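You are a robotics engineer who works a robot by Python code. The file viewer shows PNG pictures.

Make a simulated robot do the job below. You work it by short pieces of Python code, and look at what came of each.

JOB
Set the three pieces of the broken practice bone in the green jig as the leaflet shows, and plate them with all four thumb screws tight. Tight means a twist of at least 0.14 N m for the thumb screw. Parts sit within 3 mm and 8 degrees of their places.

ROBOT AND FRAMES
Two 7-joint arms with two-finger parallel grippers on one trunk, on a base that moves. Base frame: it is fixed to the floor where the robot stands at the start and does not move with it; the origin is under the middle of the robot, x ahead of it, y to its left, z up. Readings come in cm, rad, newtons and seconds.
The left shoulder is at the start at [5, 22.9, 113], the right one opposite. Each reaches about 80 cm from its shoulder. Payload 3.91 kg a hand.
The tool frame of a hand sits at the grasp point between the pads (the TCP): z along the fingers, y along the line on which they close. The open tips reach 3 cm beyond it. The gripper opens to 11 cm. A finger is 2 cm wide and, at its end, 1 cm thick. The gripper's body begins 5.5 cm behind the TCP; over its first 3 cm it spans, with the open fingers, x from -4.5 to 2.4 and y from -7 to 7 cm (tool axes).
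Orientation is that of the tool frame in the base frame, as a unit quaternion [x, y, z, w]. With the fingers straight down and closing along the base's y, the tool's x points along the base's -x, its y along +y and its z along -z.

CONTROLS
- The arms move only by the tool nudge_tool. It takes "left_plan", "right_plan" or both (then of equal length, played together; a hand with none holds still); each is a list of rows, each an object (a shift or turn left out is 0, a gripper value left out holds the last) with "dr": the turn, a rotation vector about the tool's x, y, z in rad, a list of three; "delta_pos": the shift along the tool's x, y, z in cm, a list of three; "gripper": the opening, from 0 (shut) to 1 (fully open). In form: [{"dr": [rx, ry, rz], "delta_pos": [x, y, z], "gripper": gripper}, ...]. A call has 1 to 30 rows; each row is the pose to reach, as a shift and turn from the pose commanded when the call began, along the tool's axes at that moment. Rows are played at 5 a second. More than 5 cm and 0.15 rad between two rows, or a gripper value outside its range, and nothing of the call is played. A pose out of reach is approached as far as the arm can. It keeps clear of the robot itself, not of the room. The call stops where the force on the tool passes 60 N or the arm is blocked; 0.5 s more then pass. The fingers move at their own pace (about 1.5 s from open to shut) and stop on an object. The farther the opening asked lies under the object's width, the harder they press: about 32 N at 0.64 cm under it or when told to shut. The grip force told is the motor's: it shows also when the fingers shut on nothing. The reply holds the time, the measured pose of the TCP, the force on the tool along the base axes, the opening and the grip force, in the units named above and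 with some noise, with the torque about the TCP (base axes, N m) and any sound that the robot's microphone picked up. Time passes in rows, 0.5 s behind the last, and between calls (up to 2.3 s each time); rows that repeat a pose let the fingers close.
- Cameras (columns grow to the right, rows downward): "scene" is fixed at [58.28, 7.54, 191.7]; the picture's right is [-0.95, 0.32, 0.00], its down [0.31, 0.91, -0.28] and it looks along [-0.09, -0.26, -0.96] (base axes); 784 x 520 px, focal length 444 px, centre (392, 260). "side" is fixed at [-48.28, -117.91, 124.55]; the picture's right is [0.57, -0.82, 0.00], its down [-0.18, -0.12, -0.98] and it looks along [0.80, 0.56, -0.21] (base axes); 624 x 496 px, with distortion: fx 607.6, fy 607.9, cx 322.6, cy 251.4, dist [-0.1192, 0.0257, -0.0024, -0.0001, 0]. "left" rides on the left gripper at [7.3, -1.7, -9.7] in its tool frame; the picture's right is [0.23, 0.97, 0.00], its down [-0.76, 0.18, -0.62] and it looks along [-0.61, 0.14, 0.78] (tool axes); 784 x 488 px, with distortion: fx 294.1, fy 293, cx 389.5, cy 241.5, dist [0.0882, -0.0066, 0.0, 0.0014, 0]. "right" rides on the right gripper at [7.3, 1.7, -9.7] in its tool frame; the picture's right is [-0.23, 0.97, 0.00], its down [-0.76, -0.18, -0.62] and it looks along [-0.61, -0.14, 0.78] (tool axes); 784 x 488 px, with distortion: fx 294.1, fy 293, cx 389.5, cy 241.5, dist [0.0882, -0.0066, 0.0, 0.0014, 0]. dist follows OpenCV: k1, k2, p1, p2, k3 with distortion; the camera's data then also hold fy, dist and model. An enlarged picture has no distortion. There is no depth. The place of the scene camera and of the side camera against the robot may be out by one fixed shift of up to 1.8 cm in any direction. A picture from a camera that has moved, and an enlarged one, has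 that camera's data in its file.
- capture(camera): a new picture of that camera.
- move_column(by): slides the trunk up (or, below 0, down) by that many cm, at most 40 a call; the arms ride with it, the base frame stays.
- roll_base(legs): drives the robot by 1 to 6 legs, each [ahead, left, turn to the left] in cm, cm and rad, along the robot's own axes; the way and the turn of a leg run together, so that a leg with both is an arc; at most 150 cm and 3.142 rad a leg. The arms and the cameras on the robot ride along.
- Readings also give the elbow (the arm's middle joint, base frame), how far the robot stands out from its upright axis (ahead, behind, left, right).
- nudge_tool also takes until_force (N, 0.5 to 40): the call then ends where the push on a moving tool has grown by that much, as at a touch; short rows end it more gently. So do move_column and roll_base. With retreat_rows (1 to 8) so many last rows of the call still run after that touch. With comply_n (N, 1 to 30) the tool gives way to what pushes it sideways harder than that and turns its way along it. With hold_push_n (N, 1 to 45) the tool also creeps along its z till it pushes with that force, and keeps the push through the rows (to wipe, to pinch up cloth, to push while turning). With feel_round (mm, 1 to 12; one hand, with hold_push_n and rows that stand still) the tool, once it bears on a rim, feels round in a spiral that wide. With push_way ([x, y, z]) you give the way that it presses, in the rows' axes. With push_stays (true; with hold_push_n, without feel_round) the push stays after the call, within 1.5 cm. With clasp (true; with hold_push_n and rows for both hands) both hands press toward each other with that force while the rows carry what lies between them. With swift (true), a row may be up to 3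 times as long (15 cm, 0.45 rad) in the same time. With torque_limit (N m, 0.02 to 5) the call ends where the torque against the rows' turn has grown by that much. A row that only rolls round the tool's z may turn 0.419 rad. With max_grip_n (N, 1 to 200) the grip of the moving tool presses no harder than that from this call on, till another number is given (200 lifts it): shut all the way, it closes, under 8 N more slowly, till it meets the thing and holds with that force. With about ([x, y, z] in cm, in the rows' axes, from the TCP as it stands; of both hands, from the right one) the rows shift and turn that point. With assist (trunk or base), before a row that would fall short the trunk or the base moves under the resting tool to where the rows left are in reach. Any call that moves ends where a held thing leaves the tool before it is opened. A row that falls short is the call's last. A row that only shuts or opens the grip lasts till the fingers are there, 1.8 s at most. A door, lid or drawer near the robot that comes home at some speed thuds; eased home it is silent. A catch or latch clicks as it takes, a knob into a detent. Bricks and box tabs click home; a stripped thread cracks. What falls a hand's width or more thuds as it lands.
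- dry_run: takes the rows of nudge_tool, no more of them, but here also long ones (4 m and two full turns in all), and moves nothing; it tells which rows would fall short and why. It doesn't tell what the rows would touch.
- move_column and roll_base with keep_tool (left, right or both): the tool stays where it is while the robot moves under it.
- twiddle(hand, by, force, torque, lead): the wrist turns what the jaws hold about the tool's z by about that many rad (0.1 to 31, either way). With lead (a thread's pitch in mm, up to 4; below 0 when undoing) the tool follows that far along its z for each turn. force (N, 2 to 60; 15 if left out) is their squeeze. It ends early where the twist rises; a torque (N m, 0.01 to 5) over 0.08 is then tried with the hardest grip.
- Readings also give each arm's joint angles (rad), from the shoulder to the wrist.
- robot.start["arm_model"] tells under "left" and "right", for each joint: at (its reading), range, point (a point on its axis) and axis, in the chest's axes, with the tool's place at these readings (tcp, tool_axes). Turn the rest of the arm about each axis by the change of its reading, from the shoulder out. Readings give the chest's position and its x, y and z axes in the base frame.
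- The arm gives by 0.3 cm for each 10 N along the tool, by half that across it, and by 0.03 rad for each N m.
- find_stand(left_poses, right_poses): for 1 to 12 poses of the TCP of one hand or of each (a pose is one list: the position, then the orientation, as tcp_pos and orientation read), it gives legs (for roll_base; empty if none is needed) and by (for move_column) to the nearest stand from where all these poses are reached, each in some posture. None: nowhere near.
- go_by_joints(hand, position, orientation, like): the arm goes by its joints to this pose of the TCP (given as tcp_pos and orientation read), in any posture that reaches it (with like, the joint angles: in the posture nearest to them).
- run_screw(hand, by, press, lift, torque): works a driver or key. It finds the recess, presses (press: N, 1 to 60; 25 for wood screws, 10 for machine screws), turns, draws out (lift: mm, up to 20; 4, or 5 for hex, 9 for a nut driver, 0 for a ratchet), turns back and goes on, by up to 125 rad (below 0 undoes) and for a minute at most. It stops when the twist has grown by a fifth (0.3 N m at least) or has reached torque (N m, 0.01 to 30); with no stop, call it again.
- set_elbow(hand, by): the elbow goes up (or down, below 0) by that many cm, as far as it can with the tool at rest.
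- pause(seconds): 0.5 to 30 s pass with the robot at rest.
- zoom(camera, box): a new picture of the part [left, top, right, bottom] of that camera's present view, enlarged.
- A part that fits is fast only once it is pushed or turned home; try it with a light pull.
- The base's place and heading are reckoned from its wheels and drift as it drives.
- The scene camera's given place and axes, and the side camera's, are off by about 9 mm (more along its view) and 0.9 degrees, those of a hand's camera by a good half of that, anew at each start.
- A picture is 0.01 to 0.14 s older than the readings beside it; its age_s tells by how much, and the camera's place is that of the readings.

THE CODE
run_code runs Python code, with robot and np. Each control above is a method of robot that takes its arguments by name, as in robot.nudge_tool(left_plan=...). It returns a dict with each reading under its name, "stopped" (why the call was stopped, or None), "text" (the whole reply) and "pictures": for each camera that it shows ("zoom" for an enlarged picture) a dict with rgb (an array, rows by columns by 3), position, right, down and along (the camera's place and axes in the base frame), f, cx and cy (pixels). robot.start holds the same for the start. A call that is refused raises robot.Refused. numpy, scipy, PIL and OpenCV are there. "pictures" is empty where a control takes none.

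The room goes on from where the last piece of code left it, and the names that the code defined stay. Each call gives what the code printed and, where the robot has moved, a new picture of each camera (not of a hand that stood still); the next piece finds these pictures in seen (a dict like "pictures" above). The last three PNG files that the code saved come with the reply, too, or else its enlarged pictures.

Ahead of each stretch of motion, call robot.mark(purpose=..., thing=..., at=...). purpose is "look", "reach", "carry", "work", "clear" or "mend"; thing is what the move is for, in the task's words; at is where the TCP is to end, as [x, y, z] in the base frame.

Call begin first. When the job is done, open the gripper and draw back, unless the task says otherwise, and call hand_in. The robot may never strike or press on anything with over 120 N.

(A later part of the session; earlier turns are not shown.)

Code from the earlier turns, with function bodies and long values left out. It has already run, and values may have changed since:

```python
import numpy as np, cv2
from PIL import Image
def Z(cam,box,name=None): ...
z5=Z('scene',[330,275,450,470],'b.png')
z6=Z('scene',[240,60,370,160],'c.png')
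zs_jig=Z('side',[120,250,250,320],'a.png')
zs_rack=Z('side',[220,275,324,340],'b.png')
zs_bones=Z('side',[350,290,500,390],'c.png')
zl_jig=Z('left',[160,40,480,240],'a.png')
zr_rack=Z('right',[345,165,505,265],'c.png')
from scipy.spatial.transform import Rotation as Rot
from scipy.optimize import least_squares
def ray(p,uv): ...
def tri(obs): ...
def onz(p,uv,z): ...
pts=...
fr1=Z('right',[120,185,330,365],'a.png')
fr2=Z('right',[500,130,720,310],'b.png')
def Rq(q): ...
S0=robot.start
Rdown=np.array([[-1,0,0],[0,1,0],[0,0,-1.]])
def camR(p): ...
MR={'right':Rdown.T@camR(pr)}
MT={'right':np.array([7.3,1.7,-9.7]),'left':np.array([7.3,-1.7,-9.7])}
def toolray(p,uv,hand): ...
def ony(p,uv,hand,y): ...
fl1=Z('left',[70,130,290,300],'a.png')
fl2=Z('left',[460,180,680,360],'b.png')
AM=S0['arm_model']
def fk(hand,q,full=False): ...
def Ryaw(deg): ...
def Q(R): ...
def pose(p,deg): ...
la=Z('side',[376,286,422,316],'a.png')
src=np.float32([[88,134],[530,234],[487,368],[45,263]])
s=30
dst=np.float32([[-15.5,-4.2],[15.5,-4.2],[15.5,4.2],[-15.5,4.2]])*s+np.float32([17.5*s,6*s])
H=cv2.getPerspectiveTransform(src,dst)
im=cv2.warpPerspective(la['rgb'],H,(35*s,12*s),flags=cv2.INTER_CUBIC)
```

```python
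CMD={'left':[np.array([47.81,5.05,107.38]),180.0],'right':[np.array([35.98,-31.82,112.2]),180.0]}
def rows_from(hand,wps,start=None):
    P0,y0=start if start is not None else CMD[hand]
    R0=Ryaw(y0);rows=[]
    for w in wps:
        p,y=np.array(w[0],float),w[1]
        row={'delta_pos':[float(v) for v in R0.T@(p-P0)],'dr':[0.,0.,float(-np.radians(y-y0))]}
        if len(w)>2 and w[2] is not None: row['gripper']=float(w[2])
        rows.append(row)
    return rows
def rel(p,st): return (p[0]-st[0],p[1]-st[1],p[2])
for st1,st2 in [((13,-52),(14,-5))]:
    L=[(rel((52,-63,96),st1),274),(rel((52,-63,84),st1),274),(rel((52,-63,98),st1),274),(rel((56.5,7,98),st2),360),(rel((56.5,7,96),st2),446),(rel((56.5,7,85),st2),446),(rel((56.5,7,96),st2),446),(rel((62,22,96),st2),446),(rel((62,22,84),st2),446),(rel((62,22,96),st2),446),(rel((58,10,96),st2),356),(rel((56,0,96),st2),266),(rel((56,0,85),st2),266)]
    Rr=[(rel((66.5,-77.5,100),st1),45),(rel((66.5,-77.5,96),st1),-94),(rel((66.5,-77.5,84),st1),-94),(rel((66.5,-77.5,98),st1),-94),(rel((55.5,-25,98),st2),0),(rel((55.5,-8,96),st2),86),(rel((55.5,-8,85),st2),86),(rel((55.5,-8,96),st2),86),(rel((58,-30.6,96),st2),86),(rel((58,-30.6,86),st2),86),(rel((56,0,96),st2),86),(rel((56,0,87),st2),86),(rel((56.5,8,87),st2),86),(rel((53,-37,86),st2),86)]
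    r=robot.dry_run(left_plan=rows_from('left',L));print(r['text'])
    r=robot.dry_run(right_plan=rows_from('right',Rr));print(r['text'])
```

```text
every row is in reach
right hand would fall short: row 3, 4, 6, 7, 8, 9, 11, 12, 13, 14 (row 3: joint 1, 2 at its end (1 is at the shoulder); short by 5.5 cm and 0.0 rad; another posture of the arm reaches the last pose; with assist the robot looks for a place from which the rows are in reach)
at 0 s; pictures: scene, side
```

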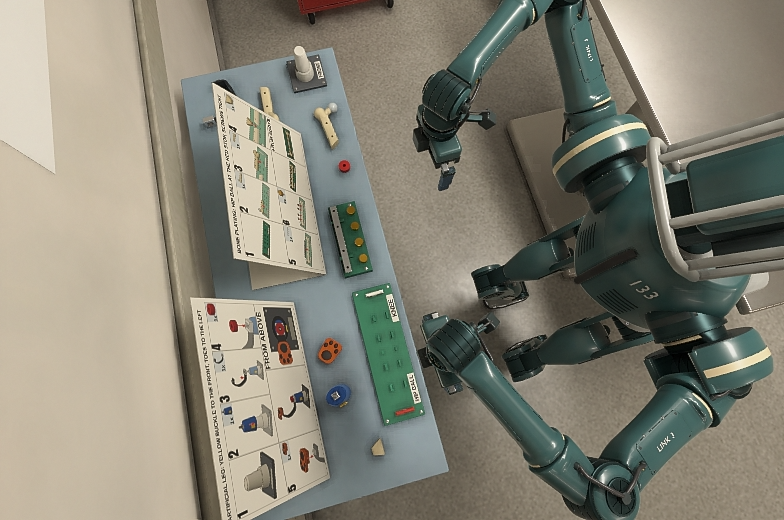

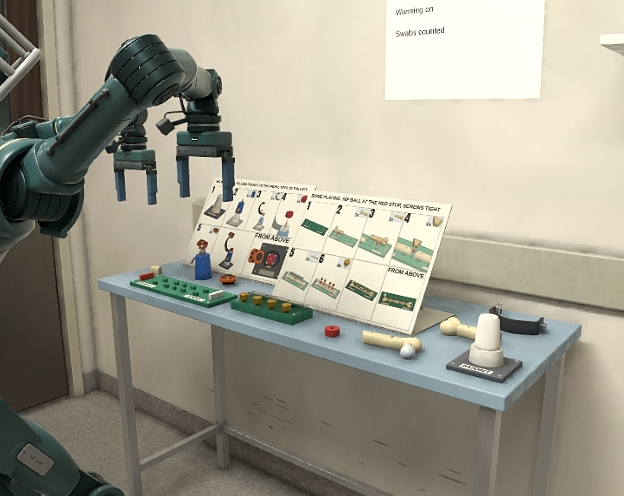

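```python
def ik(hand,P,R,q0,elbow_z=None,chest=np.array([0,0,112.95]),w0=0.02):
    rg=np.array(AM[hand]['range']);q0=np.clip(np.array(q0,float),rg[:,0]+1e-3,rg[:,1]-1e-3)
    def f(q):
        p,r,pts=fk(hand,q,True)
        e=list(p+chest-P)+list(30*Rot.from_matrix(r@R.T).as_rotvec())+list(w0*(q-q0))
        if elbow_z is not None: e.append(0.2*(pts[3][2]+chest[2]-elbow_z))
        return e
    s=least_squares(f,q0,bounds=(rg[:,0],rg[:,1]))
    p,r,pts=fk(hand,s.x,True)
    return s.x,np.linalg.norm(p+chest-P),pts[3]+chest
qr=np.array(S0['right_joint angles']);ql=np.array(S0['left_joint angles'])
for P,yaw in [((42,-28,110),-94),((42,-28,110),0),((42,-28,110),90)]:
  for ez in (112,118,124):
    q,e,el=ik('right',np.array(P),Ryaw(yaw),[1.3,0.8,-1.2,1.6,-1.1,1.6,{-94:2.2,0:0.6,90:-1}[yaw]],ez)
    path=np.array([fk('right',qr+(q-qr)*t)[0]+[0,0,112.95] for t in np.linspace(0,1,11)])
    print(P,yaw,ez,q,round(e,2),el,'path min',path.min(0),'max',path.max(0))
for P,yaw in [((53.5,-25.5,84),-94),((41.5,-3,85),86),((44,-25.6,86),86),((42,5,87),86),((42.5,13,87),86)]:
  for ez in (108,115):
    q,e,el=ik('right',np.array(P),Ryaw(yaw),[1.3,0.8,-1.2,1.6,-1.1,1.6,{-94:2.2,0:0.6,86:-1}[yaw]],ez)
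    print(P,yaw,ez,q,round(e,2),el)
```

```text
(42, -28, 110) -94 112 [ 1.68   0.988 -1.188  1.823 -1.38   2.007  2.53 ] 0.14 [ 23.412 -47.761 115.709] path min [ 33.248 -41.611 105.828] max [ 41.995 -27.999 112.547]
(42, -28, 110) -94 118 [ 1.832  1.008 -1.381  1.818 -1.322  1.929  2.51 ] 0.0 [ 22.489 -48.066 118.   ] path min [ 33.225 -41.468 105.781] max [ 42.    -28.    112.544]
(42, -28, 110) -94 124 [ 2.244  0.991 -1.911  1.818 -1.168  1.712  2.434] 0.0 [ 19.923 -47.798 123.999] path min [ 33.346 -41.07  105.155] max [ 42.    -28.    112.407]
(42, -28, 110) 0 112 [ 1.68   0.988 -1.188  1.823 -1.38   2.007  0.889] 0.14 [ 23.408 -47.763 115.709] path min [ 33.247 -41.613 105.829] max [ 41.995 -27.999 112.547]
(42, -28, 110) 0 118 [ 1.832  1.008 -1.381  1.818 -1.322  1.929  0.869] 0.0 [ 22.485 -48.068 118.   ] path min [ 33.223 -41.471 105.782] max [ 42.    -28.    112.545]
(42, -28, 110) 0 124 [ 2.245  0.991 -1.911  1.818 -1.168  1.712  0.793] 0.0 [ 19.92  -47.8   123.999] path min [ 33.344 -41.072 105.155] max [ 42.    -28.    112.407]
(42, -28, 110) 90 112 [ 1.68   0.988 -1.188  1.822 -1.38   2.007 -0.682] 0.14 [ 23.411 -47.761 115.709] path min [ 33.248 -41.617 105.828] max [ 41.995 -27.999 112.547]
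(42, -28, 110) 90 118 [ 1.832  1.008 -1.381  1.818 -1.322  1.929 -0.702] 0.0 [ 22.488 -48.066 118.   ] path min [ 33.224 -41.474 105.78 ] max [ 42.    -28.    112.545]
(42, -28, 110) 90 124 [ 2.244  0.991 -1.911  1.818 -1.168  1.712 -0.778] 0.0 [ 19.923 -47.798 123.999] path min [ 33.345 -41.075 105.153] max [ 42.    -28.    112.407]
(53.5, -25.5, 84) -94 108 [ 1.367  0.73  -1.568  1.381 -1.696  1.411  2.302] 0.0 [ 28.918 -42.086 108.   ]
(53.5, -25.5, 84) -94 115 [ 1.691  0.663 -2.1    1.381 -1.377  1.146  2.292] 0.0 [ 30.433 -40.61  114.999]
(41.5, -3, 85) 86 108 [ 1.41   0.359 -1.665  1.734 -1.745  1.448 -0.108] 0.0 [ 34.304 -31.926 108.   ]
(41.5, -3, 85) 86 115 [ 1.665  0.298 -1.967  1.735 -1.539  1.193 -0.089] 0.0 [ 35.107 -30.251 114.999]
(44, -25.6, 86) 86 108 [ 1.3    0.971 -1.483  1.851 -1.755  1.483 -0.62 ] 0.0 [ 23.473 -47.372 108.   ]
(44, -25.6, 86) 86 115 [ 1.716  0.927 -2.016  1.851 -1.576  1.231 -0.596] 0.0 [ 24.953 -46.614 114.999]
(42, 5, 87) 86 108 [ 1.413  0.11  -1.604  1.526 -1.726  1.514 -0.078] 0.0 [ 35.629 -24.324 108.   ]
(42, 5, 87) 86 115 [ 1.658  0.066 -1.894  1.526 -1.465  1.259 -0.072] 0.0 [ 35.991 -23.06  115.   ]
(42.5, 13, 87) 86 108 [ 1.409 -0.159 -1.598  1.215 -1.72   1.514 -0.121] 0.0 [ 34.881 -16.025 108.   ]
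(42.5, 13, 87) 86 115 [ 1.663 -0.208 -1.931  1.215 -1.345  1.251 -0.131] 0.0 [ 34.877 -14.665 114.999]
at 0 s; pictures: none, as the robot has not moved
```

```python
open('/workdir/runs/start0/notes.txt','w').write('lib in session')
CAMS=['scene','side','left','right']
CAL={c:np.zeros(6) for c in CAMS}   # t (cam axes), w (cam axes)
OBS=[]   # (cam, stop, stand, name, pic-without-rgb, uv, sigma_rad)
STAND=0; STOP={'left':0,'right':0}
def lite(p): return {k:v for k,v in p.items() if k!='rgb'}
def addobs(cam,name,p,uv,sig=1.0,stand=None,stop=None):
    OBS.append(dict(cam=cam,stop=(STOP[cam] if stop is None else stop) if cam in STOP else 0,stand=STAND if stand is None else stand,name=name,p=lite(p),uv=np.array(uv,float),sig=sig))
def orthoR(p):
    U,_,Vt=np.linalg.svd(camR(p));return U@Vt
def truecam(p,cam,cal=None,stopd=None,standd=None):
    cal=CAL[cam] if cal is None else cal
    R=orthoR(p);P=np.array(p['position'],float)+R@cal[:3];R=R@Rot.from_rotvec(cal[3:]).as_matrix()
    if stopd is not None:
        P=P+stopd[:3];R=Rot.from_rotvec(stopd[3:]).as_matrix()@R
    if standd is not None:
        Rz=Rot.from_rotvec([0,0,standd[2]]).as_matrix();c=np.array([55,-30,0.])
        P=Rz@(P-c)+c+np.array([standd[0],standd[1],0]);R=Rz@R
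    return P,R
def cp(p,cam,stopd=None):
    P,R=truecam(p,cam,stopd=stopd);q=dict(p);q['position']=P;q['right'],q['down'],q['along']=R.T;return q
def proj(p,X):
    X=np.atleast_2d(X);c=(X-p['position'])@camR(p);x=c[:,:2]/c[:,2:]
    if 'dist' in p:
        k1,k2,p1,p2,k3=p['dist'];r2=(x**2).sum(1);a,b=x[:,0],x[:,1];g=1+k1*r2+k2*r2**2+k3*r2**3
        x=np.stack([a*g+2*p1*a*b+p2*(r2+2*a*a),b*g+p1*(r2+2*b*b)+2*p2*a*b],1)
    uv=np.stack([x[:,0]*p['f']+p['cx'],x[:,1]*p.get('fy',p['f'])+p['cy']],1)
    return uv if len(uv)>1 else uv[0]
camof={id(z5):'scene',id(z6):'scene',id(zs_jig):'side',id(zs_rack):'side',id(zs_bones):'side',id(zl_jig):'left',id(zr_rack):'right'}
for k,o in pts.items():
    for p,uv in o: addobs(camof[id(p)],k,p,uv)
for k,uv in [('jHf',(774,151)),('jKf',(177,227)),('r1',(79,188)),('p1',(62,266))]: addobs('right',k,fr2,uv)
for k,uv in [('r2',(754,85)),('ball',(250,114)),('hip1',(346,151)),('f1',(124,140)),('f2',(206,233))]: addobs('right',k,fr1,uv)
for k,uv in [('f1',(488,116)),('f2',(344,147)),('f3',(312,13))]: addobs('scene',k,z6,uv)
addobs('side','f1',zs_bones,(422,342)); addobs('left','p1',fl1,(198,26))
# finger observations: (hand, side, kind, idx, pic, uv, half opening)
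FOBS=[]
def addf(hand,side,p,uvs,h=5.5):
    for i,uv in enumerate(uvs): FOBS.append((hand,side,i,lite(p),np.array(uv,float),h))
addf('right',-1,fr1,[(479,41),(530,131),(476,65),(460,94),(440,126),(419,162),(394,203),(365,249),(330,302),(292,363)])
addf('right',1,fr2,[(186,38),(181,157),(203,75),(227,101),(254,131),(285,166),(320,205),(361,251),(408,304),(466,370)])
addf('left',-1,fl1,[(594,64),(598,172),(586,88),(564,112),(541,140),(515,171),(485,205),(452,245),(413,290),(368,342)])
addf('left',1,fl2,[(220,66),(176,149),(227,98),(242,128),(258,158),(276,193),(296,232),(318,277),(343,326),(372,382)])
PT={};STOPD={};STANDD={};FG=np.array([0.1,0.2,1.0,3.0,0.8,2.3,0.86])
LEVEL=[['jKn','jKf','jHn','jHf'],['r1','r2'],['p1','p2','p3','p4'],['f1','f2','f3','f4'],['s1','s2','s3','s4']]
def BA(verbose=True,stop_sig=(0.06,0.001)):
    global FG
    from collections import Counter
    cnt=Counter(o['name'] for o in OBS)
    obs=[o for o in OBS if cnt[o['name']]>=2]
    names=sorted({o['name'] for o in obs})
    stops=sorted({(o['cam'],o['stop']) for o in obs if o['cam'] in STOP})
    stands=sorted({o['stand'] for o in obs if o['cam'] in STOP and o['stand']!=REF})
    for n in names:
        if n not in PT: PT[n]=tri([(cp(o['p'],o['cam']),o['uv']) for o in obs if o['name']==n])[0]
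    x0=np.concatenate([CAL[c] for c in CAMS]+[FG]+[PT[n] for n in names]+[STOPD.get(s,np.zeros(6)) for s in stops]+[STANDD.get(s,np.zeros(3)) for s in stands])
    i1=31;i2=i1+3*len(names);i3=i2+6*len(stops)
    ni={n:i for i,n in enumerate(names)};si={s:i for i,s in enumerate(stops)};ti={s:i for i,s in enumerate(stands)}
    P0=np.array([o['p']['position'] for o in obs]);R0=np.array([orthoR(o['p']) for o in obs])
    ci=np.array([CAMS.index(o['cam']) for o in obs]);pi=np.array([ni[o['name']] for o in obs])
    sti=np.array([si.get((o['cam'],o['stop']),-1) for o in obs]);tti=np.array([ti.get(o['stand'],-1) if o['cam'] in STOP else -1 for o in obs])
    xy=np.array([[(o['uv'][0]-o['p']['cx'])/o['p']['f'],(o['uv'][1]-o['p']['cy'])/o['p']['f']] for o in obs]);ff=np.array([o['p']['f'] for o in obs]);sg=np.array([o['sig'] for o in obs])
    def res(x,split=False):
        cal=x[:24].reshape(4,6);fg=x[24:31];X=x[i1:i2].reshape(-1,3)
        sd=np.vstack([x[i2:i3].reshape(-1,6),np.zeros(6)]);td=np.vstack([x[i3:].reshape(-1,3),np.zeros(3)])
        Rc=Rot.from_rotvec(cal[:,3:]).as_matrix()
        P=P0+np.einsum('nij,nj->ni',R0,cal[ci,:3])+sd[sti,:3];R=Rot.from_rotvec(sd[:,3:]).as_matrix()[sti]@R0@Rc[ci]
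        Rz=Rot.from_rotvec(np.outer(td[:,2],[0,0,1])).as_matrix()[tti];c0=np.array([55,-30,0.])
        P=np.einsum('nij,nj->ni',Rz,P-c0)+c0+td[tti]*[1,1,0];R=Rz@R
        c=np.einsum('nji,nj->ni',R,X[pi]-P)
        e=(c[:,:2]/c[:,2:]-xy)*ff[:,None]
        s=np.hypot(sg,0.008*ff/c[:,2])
        fe=[]
        for hand,side,i,p,uv,h in FOBS:
            k=CAMS.index(hand)
            Xf=np.array([fg[2]*(1 if i==0 else -1),side*(h+fg[1]),fg[3]]) if i<2 else np.array([fg[4],side*(h+fg[0]),fg[5]-fg[6]*(i-2)])
            cc=(MR[hand]@Rc[k]).T@(Xf-MT[hand]-MR[hand]@cal[k,:3])
            fe+=list((cc[:2]/cc[2]*p['f']+[p['cx'],p['cy']]-uv)/2.5)
        pri=[cal[:2,:3].ravel()/1.5,cal[:2,3:].ravel()/0.015,(cal[2:,:3]/[0.4,0.4,0.8]).ravel(),cal[2:,3:].ravel()/0.008,[(fg[3]-3.0)/0.1,(fg[2]-1)/0.1,(fg[0]-0.1)/0.2,(fg[1]-0.2)/0.2],sd[:-1,:3].ravel()/stop_sig[0],sd[:-1,3:].ravel()/stop_sig[1],(td[:-1]/[1.5,1.5,0.02]).ravel()]
        lv=[]
        for g in LEVEL:
            g=[ni[n] for n in g if n in ni]
            if len(g)>1: lv+=list((X[g,2]-X[g,2].mean())/0.02)
        if split: return e,np.array(fe),e/s[:,None]
        return np.concatenate([(e/s[:,None]).ravel(),fe,lv]+pri)
    s=least_squares(res,x0,loss='soft_l1',f_scale=2.5,x_scale='jac')
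    x=s.x
    for i,c in enumerate(CAMS): CAL[c]=x[6*i:6*i+6]
    FG=x[24:31]
    for n,i in ni.items(): PT[n]=x[i1+3*i:i1+3*i+3]
    for k,i in si.items(): STOPD[k]=x[i2+6*i:i2+6*i+6]
    for k,i in ti.items(): STANDD[k]=x[i3+3*i:i3+3*i+3]
    e,fe,en=res(x,True)
    cov=np.linalg.inv(s.jac.T@s.jac);sd=np.sqrt(np.diag(cov))
    if verbose:
        print('rms',np.sqrt((en**2).mean()).round(2),'finger',np.sqrt((fe**2).mean()).round(2),'FG',FG)
        for i,c in enumerate(CAMS): print(c,CAL[c][:3],np.degrees(CAL[c][3:]),'sd',sd[6*i:6*i+3],np.degrees(sd[6*i+3:6*i+6]))
        for k in stands: print('stand',k,STANDD[k])
        for o,ee,n in zip(obs,e,en):
            if np.abs(n).max()>3: print('  big',o['cam'],o['stop'],o['name'],ee)
    return {n:sd[i1+3*i:i1+3*i+3] for n,i in ni.items()}
REF=0
sd=BA()
for n in PT: print(n,PT[n],sd[n])
```

```text
rms 0.41 finger 1.47 FG [0.284 0.209 0.983 2.999 0.668 2.586 0.875]
scene [ 0.822  1.355 -0.323] [ 0.334 -0.347 -1.301] sd [0.867 0.599 0.445] [0.273 0.439 0.154]
side [ 2.06  -1.141 -2.109] [-0.177 -0.259 -0.246] sd [0.487 0.718 0.78 ] [0.275 0.189 0.201]
left [0.207 0.187 0.033] [ 0.446  0.422 -0.986] sd [0.069 0.095 0.314] [0.233 0.24  0.084]
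right [-0.17  -0.028  1.162] [-0.716  0.535 -1.27 ] sd [0.038 0.085 0.294] [0.192 0.123 0.076]
ball [ 50.731 -70.581  81.687] [0.24  0.291 0.399]
f1 [ 50.969 -79.826  81.558] [0.247 0.344 0.4  ]
f2 [ 59.218 -80.3    81.56 ] [0.279 0.359 0.401]
hip1 [ 53.749 -65.436  82.847] [0.246 0.263 0.394]
hip2 [ 53.356 -60.914  82.807] [0.245 0.243 0.395]
jHf [60.841 15.071 81.64 ] [0.264 0.201 0.4  ]
jHn [52.638 15.417 81.64 ] [0.228 0.192 0.399]
jKf [ 59.514 -16.016  81.638] [0.254 0.092 0.398]
jKn [ 51.305 -15.601  81.644] [0.224 0.088 0.398]
kn1 [ 68.424 -75.848  82.842] [0.312 0.342 0.407]
p1 [ 59.548 -22.979  83.536] [0.256 0.088 0.394]
p4 [ 58.874 -38.87   83.548] [0.26  0.127 0.394]
r1 [ 55.096 -21.732  82.479] [0.241 0.085 0.399]
r2 [ 54.347 -39.77   82.48 ] [0.24  0.127 0.398]
at 0 s; pictures: none, as the robot has not moved
```

```python
SIZE={'scene':(784,520),'side':(624,496),'left':(784,488),'right':(784,488)}
def view(cam): return robot.capture(camera=cam)['pictures'][cam]
def zoomat(cam,X,pv=None,k=6.0):
    pv=view(cam) if pv is None else pv
    uv=proj(cp(pv,cam),X);W,Hh=SIZE[cam];w,h=W/k/2,Hh/k/2
    if not(3<uv[0]<W-3 and 3<uv[1]<Hh-3): return None
    u=min(max(uv[0],w),W-w);v=min(max(uv[1],h),Hh-h)
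    return robot.zoom(camera=cam,box=[int(round(u-w)),int(round(v-h)),int(round(u+w)),int(round(v+h))])['pictures']['zoom']
def detect(p,uv,rpx,kind,search=0):
    img=p['rgb'].astype(np.float32);H_,W_=img.shape[:2];m=int(rpx*1.7+search+4);up=4
    u0,v0=int(round(uv[0])),int(round(uv[1]))
    pad=cv2.copyMakeBorder(img,300,300,300,300,cv2.BORDER_REPLICATE)
    if not(-5<u0<W_+5 and -5<v0<H_+5) or m>290: return None,np.zeros((140,140,3),np.uint8)
    c=pad[v0-m+300:v0+m+301,u0-m+300:u0+m+301];c=cv2.resize(c,None,fx=up,fy=up,interpolation=cv2.INTER_CUBIC)
    c=cv2.GaussianBlur(c,(0,0),2)
    r,g,b=c[...,0],c[...,1],c[...,2];yy,xx=np.mgrid[:c.shape[0],:c.shape[1]];cc=(c.shape[0]-1)/2;rr=np.hypot(xx-cc,yy-cc)/up
    if kind=='hole':
        s=-(r+g+b);near=rr<rpx*1.5+search;bg=np.percentile(s[near],35);fgv=np.percentile(s[near],98.5);th=bg+0.33*(fgv-bg)
    elif kind=='grey':
        s=r;near=rr<rpx*1.5+search;bg=np.percentile(s[near],25);fgv=np.percentile(s[rr<rpx+search],85);th=bg+0.4*(fgv-bg)
    mask=(s>th).astype(np.uint8)
    cs,_=cv2.findContours(mask,cv2.RETR_EXTERNAL,cv2.CHAIN_APPROX_NONE)
    best=None
    for q in cs:
        A=cv2.contourArea(q)/up**2
        if A<0.1*np.pi*rpx**2 or A>2.5*np.pi*rpx**2 or len(q)<8: continue
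        hull=cv2.convexHull(q);M=cv2.moments(hull);ce=np.array([M['m10'],M['m01']])/M['m00'];d=np.linalg.norm(ce-cc)
        if best is None or d<best[0]: best=(d,ce,hull)
    vis=np.clip(c,0,255).astype(np.uint8).copy();out=None
    cv2.drawMarker(vis,(int(cc),int(cc)),(0,0,255),cv2.MARKER_CROSS,c.shape[0]//10,max(1,c.shape[0]//140))
    if best is not None:
        cv2.polylines(vis,[best[2]],True,(255,0,0),max(1,c.shape[0]//140));out=(best[1]-cc)/up+[u0,v0]
    return out,cv2.resize(vis,(140,140),interpolation=cv2.INTER_AREA)
KIND={}
for n in ['jKn','jKf','jHn','jHf','r1','r2','f1','f2','f3','f4']: KIND[n]=('grey',0.36)
for n in ['p1','p2','p3','p4','hip1','hip2','kn1','kn2','H1','H2','K1','K2']: KIND[n]=('hole',0.27)
PEND=[]
def spots(cam,names,search=0.3,fname='a.png',append=False):
    global PEND
    if not append: PEND=[]
    pv=view(cam);zs=[]
    for n in names:
        X=PT[n];p=None
        for zp in zs:
            uv=proj(cp(zp,cam),X)
            if 50<uv[0]<SIZE[cam][0]-50 and 50<uv[1]<SIZE[cam][1]-50: p=zp;break
        if p is None:
            p=zoomat(cam,X,pv)
            if p is None: continue
            zs.append(p)
        q=cp(p,cam);uv=proj(q,X);dep=(X-q['position'])@q['along'];sc=p['f']/dep
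        out,vis=detect(p,uv,KIND[n][1]*sc,KIND[n][0],search*sc)
        vis=vis.copy();cv2.putText(vis,f'{len(PEND)} {cam[:2]} {n}',(2,12),0,0.42,(255,255,0),1)
        PEND.append((cam,n,p,out,vis))
    sheet(fname)
def sheet(fname):
    v=[x[4] for x in PEND];nc=min(8,len(v))
    while len(v)%nc: v.append(np.zeros((140,140,3),np.uint8))
    Image.fromarray(np.vstack([np.hstack(v[i:i+nc]) for i in range(0,len(v),nc)])).save(fname)
def accept(skip=(),sig=0.6):
    for i,(cam,n,p,out,vis) in enumerate(PEND):
        if out is None or i in skip: continue
        OBS[:]=[o for o in OBS if not(o['cam']==cam and o['name']==n and o['stop']==STOP.get(cam,0))]
        addobs(cam,n,p,out,sig=sig if KIND[n][0]=='hole' else 1.5*sig)
PT['p2']=PT['p1']+(PT['p4']-PT['p1'])*0.281;PT['p3']=PT['p1']+(PT['p4']-PT['p1'])*0.719
PT['kn2']=onz(cp(z6,'scene'),(182,171),PT['kn1'][2]);PT['f3']=onz(cp(z6,'scene'),(312,13),PT['f1'][2]);PT['f4']=PT['f1']+PT['f3']-PT['f2']
J=['jKn','jKf','jHn','jHf'];RK=['r1','r2','p1','p2','p3','p4']
spots('scene',J+RK+['f1','f2','f3','f4','hip1','hip2','kn1','kn2'])
spots('side',J+RK+['f1','f4','f3','hip1','hip2','kn1'],append=True)
spots('right',['jKf','jHf']+RK+['f1','f2','f4','hip1'],append=True)
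spots('left',J+['r1','p1','p2'],append=True)
```

```text
at 0 s; pictures: a.png
```

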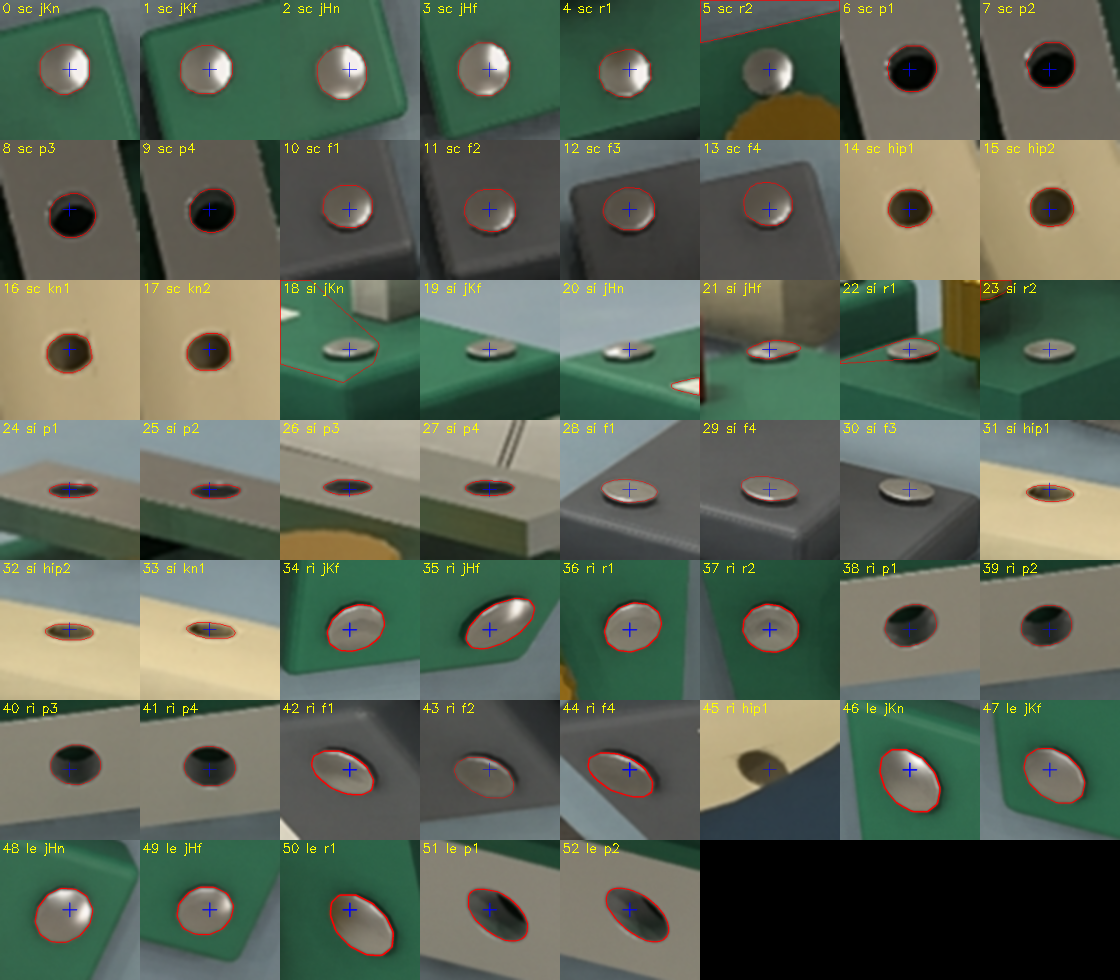

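```python
accept(skip=(5,18,19,20,21,22,23,30,45))
sd=BA()
for n in PT: print(n,PT[n],sd.get(n))
D=lambda a,b: round(float(np.linalg.norm(PT[a]-PT[b])),3)
print(D('p1','p2'),D('p2','p3'),D('p3','p4'),D('hip1','hip2'),D('kn1','kn2'),D('jKn','jHn'),D('jKf','jHf'),D('jKn','jKf'),D('jHn','jHf'),D('f1','f2'),D('f2','f3'))
print(STOPD)
```

```text
rms 0.37 finger 1.5 FG [0.272 0.224 0.985 3.002 0.689 2.539 0.875]
scene [ 0.621  0.567 -0.025] [ 0.015 -0.153 -1.366] sd [0.673 0.316 0.333] [0.14  0.34  0.127]
side [ 2.103 -1.173 -0.894] [-0.17  -0.396 -0.209] sd [0.405 0.6   0.585] [0.232 0.157 0.172]
left [ 0.287  0.237 -0.002] [ 0.611  0.129 -0.952] sd [0.05  0.092 0.313] [0.211 0.169 0.077]
right [-0.195  0.012  1.134] [-0.568  0.615 -1.231] sd [0.034 0.084 0.293] [0.181 0.101 0.072]
ball [ 50.538 -70.189  81.909] [0.229 0.227 0.368]
f1 [ 50.772 -79.364  81.81 ] [0.233 0.264 0.368]
f2 [ 58.97  -79.786  81.822] [0.257 0.273 0.37 ]
hip1 [ 53.526 -65.107  83.033] [0.231 0.204 0.364]
hip2 [ 53.121 -60.63   83.031] [0.228 0.186 0.363]
jHf [60.625 14.865 81.871] [0.242 0.151 0.365]
jHn [52.522 15.238 81.87 ] [0.217 0.146 0.365]
jKf [ 59.286 -16.062  81.876] [0.232 0.073 0.364]
jKn [ 51.15  -15.696  81.878] [0.211 0.068 0.363]
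kn1 [ 68.111 -75.366  83.015] [0.277 0.264 0.379]
p1 [ 59.275 -23.026  83.757] [0.231 0.074 0.361]
p4 [ 58.584 -38.76   83.772] [0.233 0.108 0.362]
r1 [ 54.951 -21.735  82.69 ] [0.22  0.07  0.361]
r2 [ 54.147 -39.654  82.697] [0.222 0.11  0.362]
p2 [ 59.079 -27.506  83.763] [0.232 0.081 0.362]
p3 [ 58.784 -34.276  83.768] [0.232 0.095 0.362]
kn2 [ 68.118 -80.397  82.842] None
f3 [ 58.787 -89.612  81.558] None
f4 [ 50.356 -88.57   81.817] [0.238 0.306 0.369]
4.484 6.777 4.488 4.495 5.034 30.964 30.955 8.144 8.112 8.21 9.831
{('left', 0): array([-0.131,  0.036,  0.111,  0.   ,  0.   , -0.001]), ('right', 0): array([ 0.131, -0.034, -0.115,  0.   , -0.   , -0.001])}
at 0 s; pictures: none, as the robot has not moved
```

```python
robot.mark(purpose='reach',thing='hip piece and knee piece of the bone',at=[53.3,-63.2,84.0])
r=robot.roll_base(legs=[[14,-52,0]])
print(r['text'])
STAND=1;STOP['left']+=1;STOP['right']+=1
LAST=r
```

```text
clock: 5.1
left_tcp_pos: [61.33, -46.45, 107.39]
left_orientation: [0.003, 1.0, 0.0, 0.001]
left_wrist_force: [-0.4, 0.2, 0.0]
left_torque: [-0.03, -0.02, 0.0]
left_width: 10.99
left_gripper_force: 0.1
left_joint angles: [1.817, 0.332, -1.489, 1.452, -1.356, 1.756, -1.99]
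left_elbow: [47.53, -20.54, 120.44]
right_tcp_pos: [49.23, -83.27, 112.28]
right_orientation: [0.003, 1.0, -0.001, 0.0]
right_wrist_force: [0.1, -0.9, 0.2]
right_torque: [0.0, 0.0, 0.01]
right_width: 11.01
right_gripper_force: 0.0
right_joint angles: [-0.178, 2.211, 0.456, 1.97, -0.906, 1.515, -2.552]
right_elbow: [23.25, -98.65, 131.43]
trunk travel left (down, up): [-35.0, 15.3]
robot x, y, heading: [13.51, -51.4, -0.007]
stands out: [52.3, 29.5, 37.3, 54.7]
chest position: [13.48, -51.27, 113.01]
chest axes: [[1.0, -0.0055, 0.0001], [0.0055, 1.0, -0.0003], [-0.0001, 0.0003, 1.0]]
at 5 s; pictures: scene, right, left, side
```

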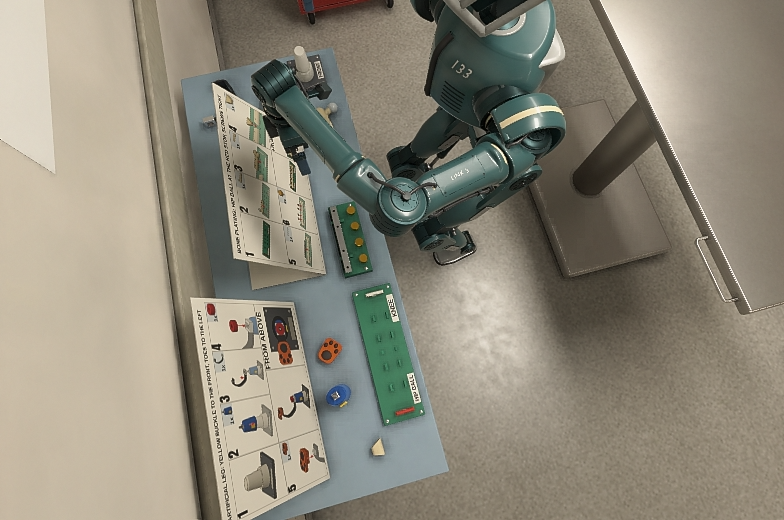

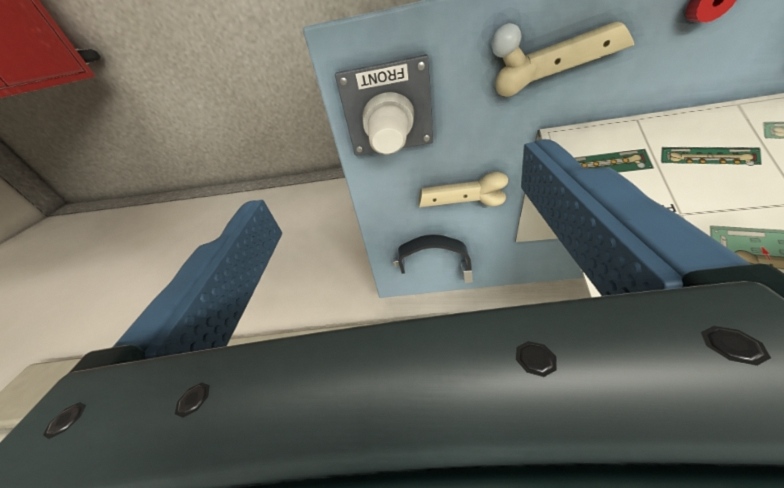

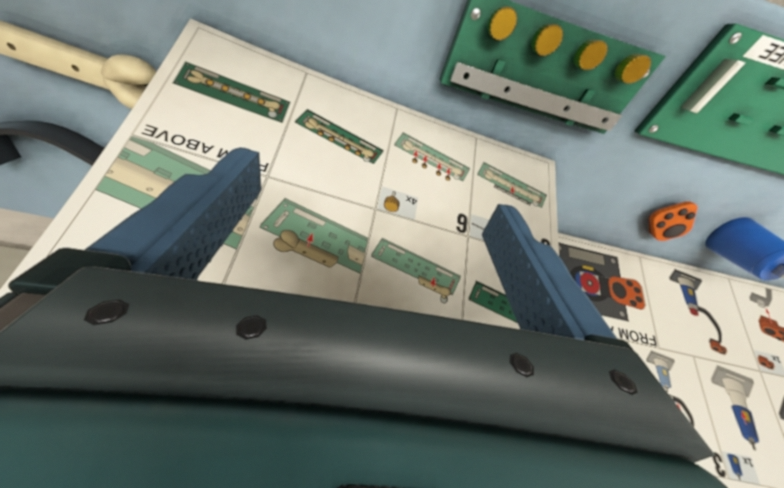

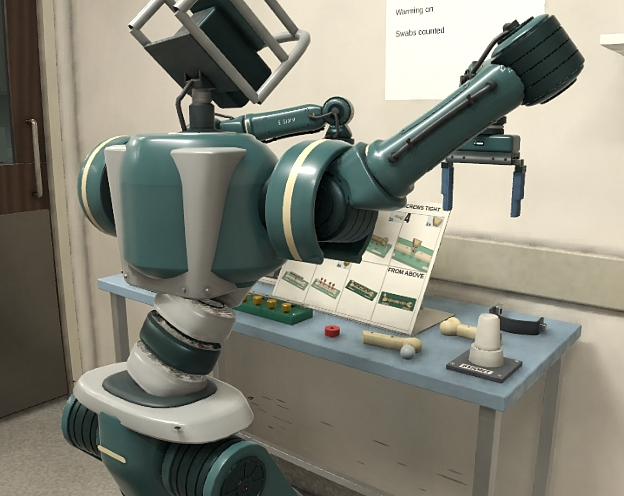

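```python
for h in ('left','right'):
    p=view(h);R=orthoR(p)@MR[h].T
    print(h,p['position'],'tool',p['position']-R@MT[h],np.degrees(Rot.from_matrix(R@Rdown.T).as_rotvec()), LAST[h+'_tcp_pos'])
PT['kn2']=onz(cp(z6,'scene'),(182,171),PT['kn1'][2]);PT['f3']=PT['f2']+PT['f4']-PT['f1']
spots('right',['f1','f2','f3','f4','hip1','hip2','kn1','kn2'],search=1.0)
spots('left',['jKn','jKf']+RK+['kn1','kn2'],search=1.0,append=True)
```

```text
left [ 54.06 -47.9  117.1 ] tool [ 61.372 -46.221 107.405] [ 0.095 -0.02  -0.292] [61.33, -46.45, 107.39]
right [ 42.06 -81.32 122.05] tool [ 49.357 -83.035 112.35 ] [ 0.053 -0.016 -0.189] [49.23, -83.27, 112.28]
at 5 s; pictures: a.png
```

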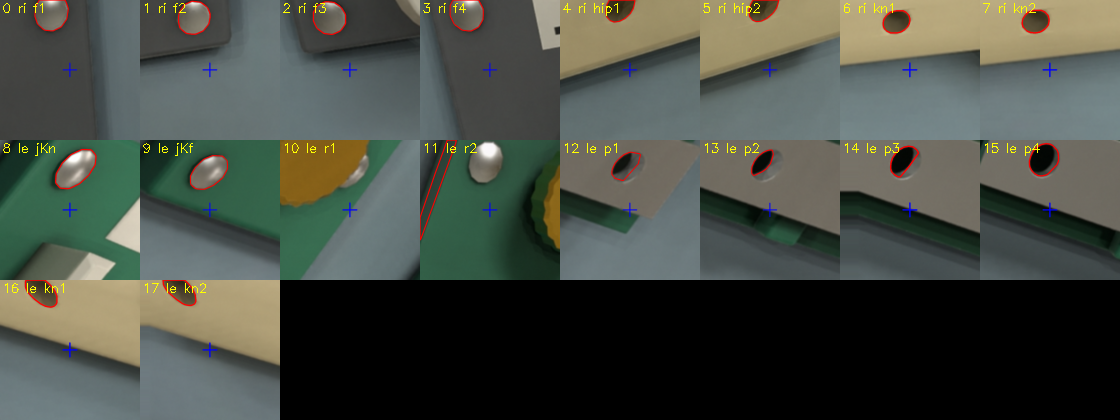

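```python
accept(skip=(10,11),sig=4)
REF=1
sd=BA()
def detect(p,uv,rpx,kind,search=0):
    img=p['rgb'].astype(np.float32);H_,W_=img.shape[:2];m=int(rpx*1.7+search+4);up=4 if m<60 else 2
    u0,v0=int(round(uv[0])),int(round(uv[1]))
    pad=cv2.copyMakeBorder(img,300,300,300,300,cv2.BORDER_REPLICATE)
    if not(-5<u0<W_+5 and -5<v0<H_+5) or m>290: return None,np.zeros((140,140,3),np.uint8)
    c=pad[v0-m+300:v0+m+301,u0-m+300:u0+m+301];c=cv2.resize(c,None,fx=up,fy=up,interpolation=cv2.INTER_CUBIC)
    c=cv2.GaussianBlur(c,(0,0),0.6*up)
    r,g,b=c[...,0],c[...,1],c[...,2];yy,xx=np.mgrid[:c.shape[0],:c.shape[1]];cc=(c.shape[0]-1)/2;rr=np.hypot(xx-cc,yy-cc)/up
    near=rr<rpx*1.6+search;bg=np.median(c[near&(rr>rpx*1.15)],0)
    if kind=='hole':
        s=np.linalg.norm(c-bg,axis=2);ths=[max(12,0.3*np.percentile(s[rr<rpx+search],80)),0.45*np.percentile(s[rr<rpx+search],90)]
    else:
        s=r-bg[0];ths=[max(8,0.4*np.percentile(s[rr<rpx+search],70)),0.5*np.percentile(s[rr<rpx+search],85)]
    best=None
    for th in ths:
        cs,_=cv2.findContours((s>th).astype(np.uint8),cv2.RETR_EXTERNAL,cv2.CHAIN_APPROX_NONE)
        for q in cs:
            hull=cv2.convexHull(q);A=cv2.contourArea(hull)/up**2
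            if A<0.1*np.pi*rpx**2 or A>2.5*np.pi*rpx**2 or len(q)<8: continue
            M=cv2.moments(hull);ce=np.array([M['m10'],M['m01']])/M['m00'];d=np.linalg.norm(ce-cc)
            if d/up>rpx*0.6+search: continue
            if best is None or d<best[0]: best=(d,ce,hull)
        if best is not None: break
    vis=np.clip(c,0,255).astype(np.uint8).copy();out=None
    cv2.drawMarker(vis,(int(cc),int(cc)),(0,0,255),cv2.MARKER_CROSS,c.shape[0]//10,max(1,c.shape[0]//140))
    if best is not None:
        cv2.polylines(vis,[best[2]],True,(255,0,0),max(1,c.shape[0]//140));out=(best[1]-cc)/up+[u0,v0]
    return out,cv2.resize(vis,(140,140),interpolation=cv2.INTER_AREA)
spots('right',['f1','f2','f3','f4','hip1','hip2','kn1','kn2'],search=0.2)
spots('left',['jKn','jKf']+RK+['kn1','kn2'],search=0.2,append=True)
```

```text
rms 0.36 finger 1.53 FG [0.27  0.227 0.985 3.004 0.682 2.536 0.877]
scene [ 0.134 -0.147  0.266] [-0.015  0.461 -1.217] sd [0.561 0.377 0.316] [0.134 0.281 0.137]
side [ 1.647 -0.723 -1.162] [-0.147 -0.304 -0.092] sd [0.356 0.544 0.386] [0.209 0.152 0.152]
left [ 0.276  0.301 -0.006] [ 0.865  0.181 -0.875] sd [0.042 0.089 0.311] [0.19  0.134 0.07 ]
right [-0.198  0.035  1.134] [-0.489  0.63  -1.203] sd [0.033 0.082 0.291] [0.162 0.095 0.069]
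stand 0 [-0.844 -0.486 -0.005]
at 5 s; pictures: a.png
```

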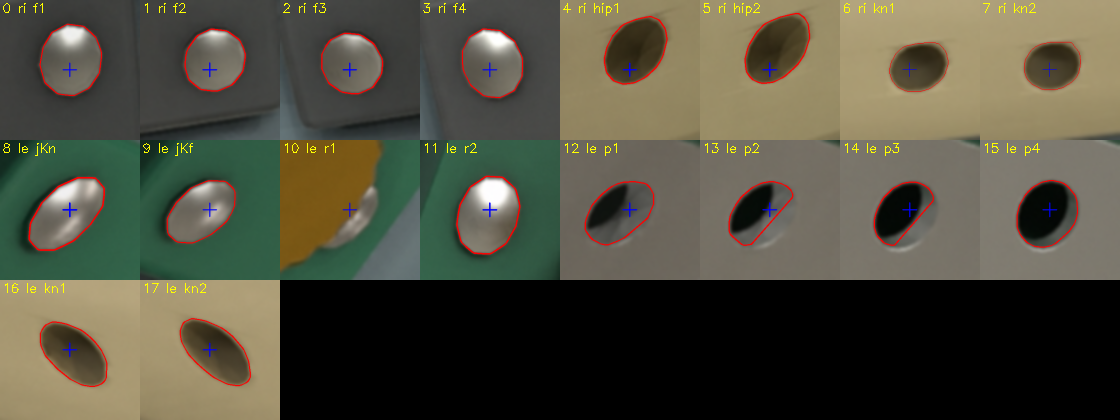

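```python
OBS[:]=[o for o in OBS if not(o['cam']=='left' and o['stop']==1)]
accept(skip=(10,13,14))
sd=BA()
for n in PT: print(n,PT[n],sd.get(n))
print(D('p1','p2'),D('p2','p3'),D('p3','p4'),D('hip1','hip2'),D('kn1','kn2'),D('jKn','jHn'),D('jKf','jHf'),D('jKn','jKf'),D('jHn','jHf'),D('f1','f2'),D('f2','f3'))
print(STOPD)
zA=Z('right',[470,10,650,120],'a.png');zB=Z('right',[380,150,530,295],'b.png');zC=Z('left',[165,45,305,135],'c.png')
```

```text
rms 0.4 finger 1.56 FG [0.276 0.226 0.985 3.002 0.678 2.547 0.878]
scene [ 0.579 -0.259  0.185] [-0.099  0.244 -1.127] sd [0.459 0.333 0.287] [0.114 0.228 0.107]
side [ 1.401 -0.307 -1.329] [ 0.033 -0.223 -0.233] sd [0.272 0.423 0.303] [0.15  0.114 0.111]
left [ 0.285  0.275 -0.011] [ 0.745  0.14  -0.883] sd [0.034 0.085 0.311] [0.163 0.095 0.067]
right [-0.183  0.043  1.138] [-0.429  0.566 -1.132] sd [0.031 0.08  0.291] [0.142 0.087 0.067]
stand 0 [-0.85  -0.426 -0.004]
ball [ 49.351 -70.482  81.815] [0.173 0.071 0.342]
f1 [ 49.532 -79.621  81.722] [0.17  0.073 0.341]
f2 [ 57.685 -80.031  81.743] [0.184 0.076 0.342]
hip1 [ 52.334 -65.436  82.938] [0.173 0.059 0.338]
hip2 [ 51.954 -60.979  82.933] [0.172 0.061 0.338]
jHf [59.93  14.426 81.786] [0.222 0.233 0.343]
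jHn [51.824 14.851 81.786] [0.209 0.233 0.343]
jKf [ 58.409 -16.505  81.785] [0.196 0.149 0.342]
jKn [ 50.258 -16.08   81.812] [0.185 0.15  0.342]
kn1 [ 66.877 -75.658  82.956] [0.2   0.071 0.343]
p1 [ 58.363 -23.472  83.655] [0.191 0.131 0.338]
p4 [ 57.577 -39.169  83.677] [0.183 0.089 0.338]
r1 [ 54.043 -22.154  82.599] [0.186 0.134 0.34 ]
r2 [ 53.148 -40.035  82.602] [0.177 0.087 0.34 ]
p2 [ 58.133 -27.938  83.671] [0.189 0.12  0.338]
p3 [ 57.797 -34.696  83.675] [0.186 0.103 0.338]
kn2 [ 66.537 -80.131  82.963] [0.2   0.079 0.344]
f3 [ 57.232 -89.176  81.734] [0.186 0.097 0.342]
f4 [ 49.064 -88.764  81.733] [0.172 0.094 0.341]
4.472 6.766 4.479 4.473 4.486 30.971 30.968 8.163 8.117 8.164 9.157
{('left', 0): array([-0.13 ,  0.042,  0.059,  0.   ,  0.   , -0.001]), ('right', 0): array([ 0.127, -0.043, -0.204,  0.001,  0.   , -0.   ]), ('left', 1): array([-0.091,  0.029,  0.102, -0.   ,  0.   ,  0.   ]), ('right', 1): array([ 0.096, -0.026, -0.019,  0.   , -0.   , -0.002])}
at 5 s; pictures: a.png, b.png, c.png
```

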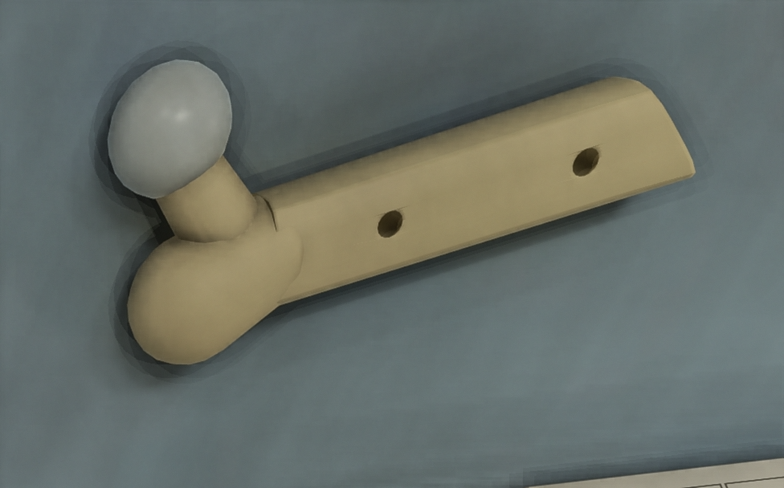

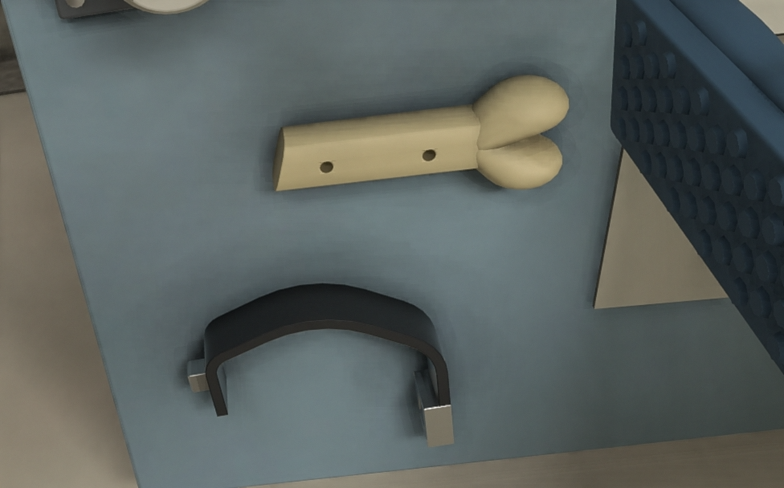

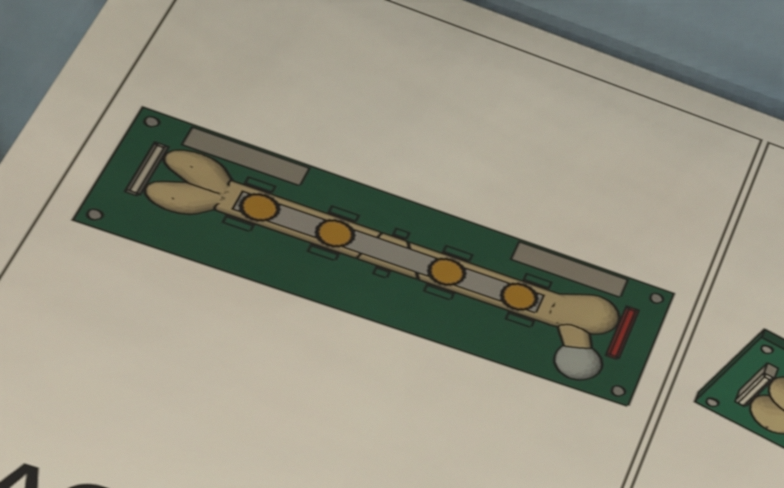

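```python
def chest_of(r): return np.array(r['chest position']),np.array(r['chest axes']).T
cP,cR=chest_of(LAST);print(cP,cR)
cR=Rot.from_euler('z',-0.0055).as_matrix()
Pt=np.array([61,-80,102.]);yaw=-94.35
q,e,el=ik('right',cR.T@(Pt-cP)+[0,0,112.95],cR.T@Ryaw(yaw),[1.7,0.9,-1.6,1.6,-1.3,1.6,2.3],119)
print(q,e,el)
for t in np.linspace(0,1,11):
    p,R=fk('right',qr+(q-qr)*t);print(cR@p+cP,(cR@R)[:,2])
robot.mark(purpose='reach',thing='knee piece',at=[66.7,-77.6,84.0])
r=robot.go_by_joints(hand='right',position=[float(v) for v in Pt],orientation=[float(v) for v in Q(Ryaw(yaw))],like=[float(v) for v in q])
print(r['text']);LAST=r;STOP['right']+=1
def toolpose(h,p=None):
    p=view(h) if p is None else p
    R=orthoR(p)@MR[h].T;return p['position']-R@MT[h],R
def yawof(R): return np.degrees(np.arctan2(R[1,0],R[0,0]))
for h in ('left','right'):
    P,R=toolpose(h);print(h,P,yawof(R),R[:,2])
```

```text
[ 13.48 -51.27 113.01] [[ 1.     0.005 -0.   ]
 [-0.005  1.     0.   ]
 [ 0.    -0.     1.   ]]
[ 1.901  0.94  -1.767  1.677 -1.372  1.622  2.364] 4.517690840388013e-06 [ 23.907 -46.787 119.   ]
[ 49.329 -83.329 112.201] [ 0.     0.002 -1.   ]
[ 48.667 -88.606 111.981] [ 0.056  0.076 -0.996]
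[ 48.029 -92.266 110.33 ] [ 0.096  0.165 -0.982]
[ 48.041 -94.048 107.71 ] [ 0.117  0.258 -0.959]
[ 48.964 -93.958 104.794] [ 0.114  0.342 -0.933]
[ 50.69  -92.261 102.218] [ 0.089  0.402 -0.911]
[ 52.878 -89.447 100.402] [ 0.046  0.425 -0.904]
[ 55.153 -86.158  99.495] [-0.     0.4   -0.917]
[ 57.274 -83.086  99.465] [-0.033  0.319 -0.947]
[ 59.198 -80.872 100.264] [-0.035  0.183 -0.982]
[ 61. -80. 102.] [-0.  0. -1.]
clock: 11.1
left_tcp_pos: [61.35, -46.47, 107.37]
left_orientation: [0.002, 1.0, 0.0, 0.001]
left_wrist_force: [-0.2, -0.2, 0.9]
left_torque: [-0.02, 0.01, 0.01]
left_width: 10.99
left_gripper_force: 0.1
left_joint angles: [1.817, 0.33, -1.484, 1.449, -1.356, 1.763, -1.99]
left_elbow: [48.04, -20.3, 120.28]
right_tcp_pos: [61.13, -79.96, 101.99]
right_orientation: [-0.68, 0.734, -0.003, -0.001]
right_wrist_force: [-0.7, -0.5, 0.7]
right_torque: [-0.01, -0.01, -0.03]
right_width: 11.01
right_gripper_force: 0.1
right_joint angles: [1.881, 0.944, -1.731, 1.679, -1.388, 1.644, 2.368]
right_elbow: [36.9, -98.19, 118.43]
trunk travel left (down, up): [-35.0, 15.3]
robot x, y, heading: [13.52, -51.42, -0.007]
stands out: [54.7, 29.5, 37.3, 53.4]
chest position: [13.55, -51.31, 112.72]
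chest axes: [[1.0, -0.0055, -0.0001], [0.0055, 1.0, -0.0001], [0.0001, 0.0001, 1.0]]
left [ 61.391 -46.238 107.395] 179.73179924802477 [ 0.     0.002 -1.   ]
right [ 61.049 -79.826 102.17 ] -94.29111701876576 [ 0.003 -0.005 -1.   ]
at 11 s; pictures: scene, right, side
```

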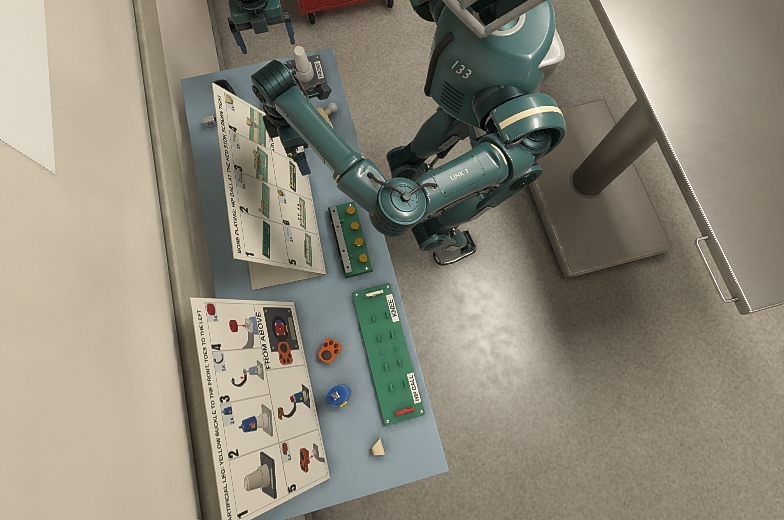

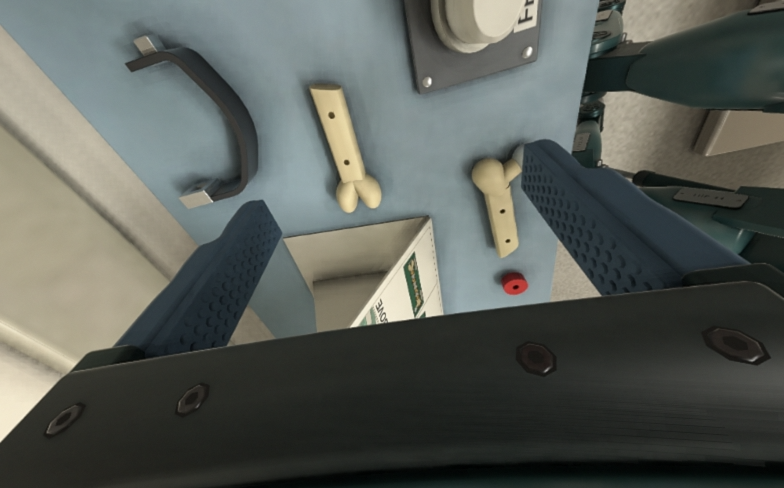

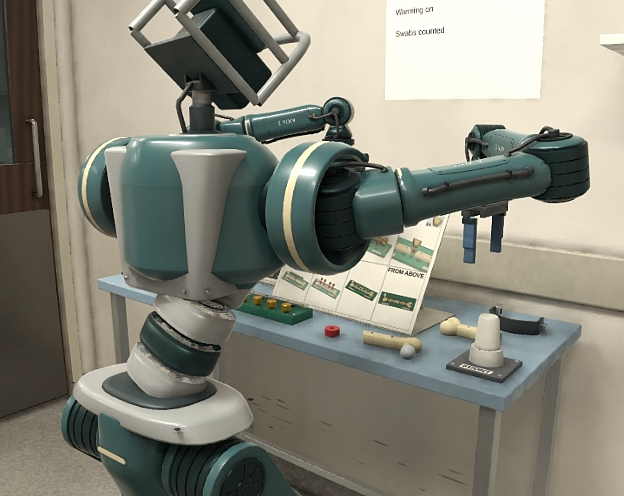

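```python
spots('right',['f1','f2','hip1','hip2','kn1','kn2'],search=0.4)
```

```text
at 11 s; pictures: a.png
```

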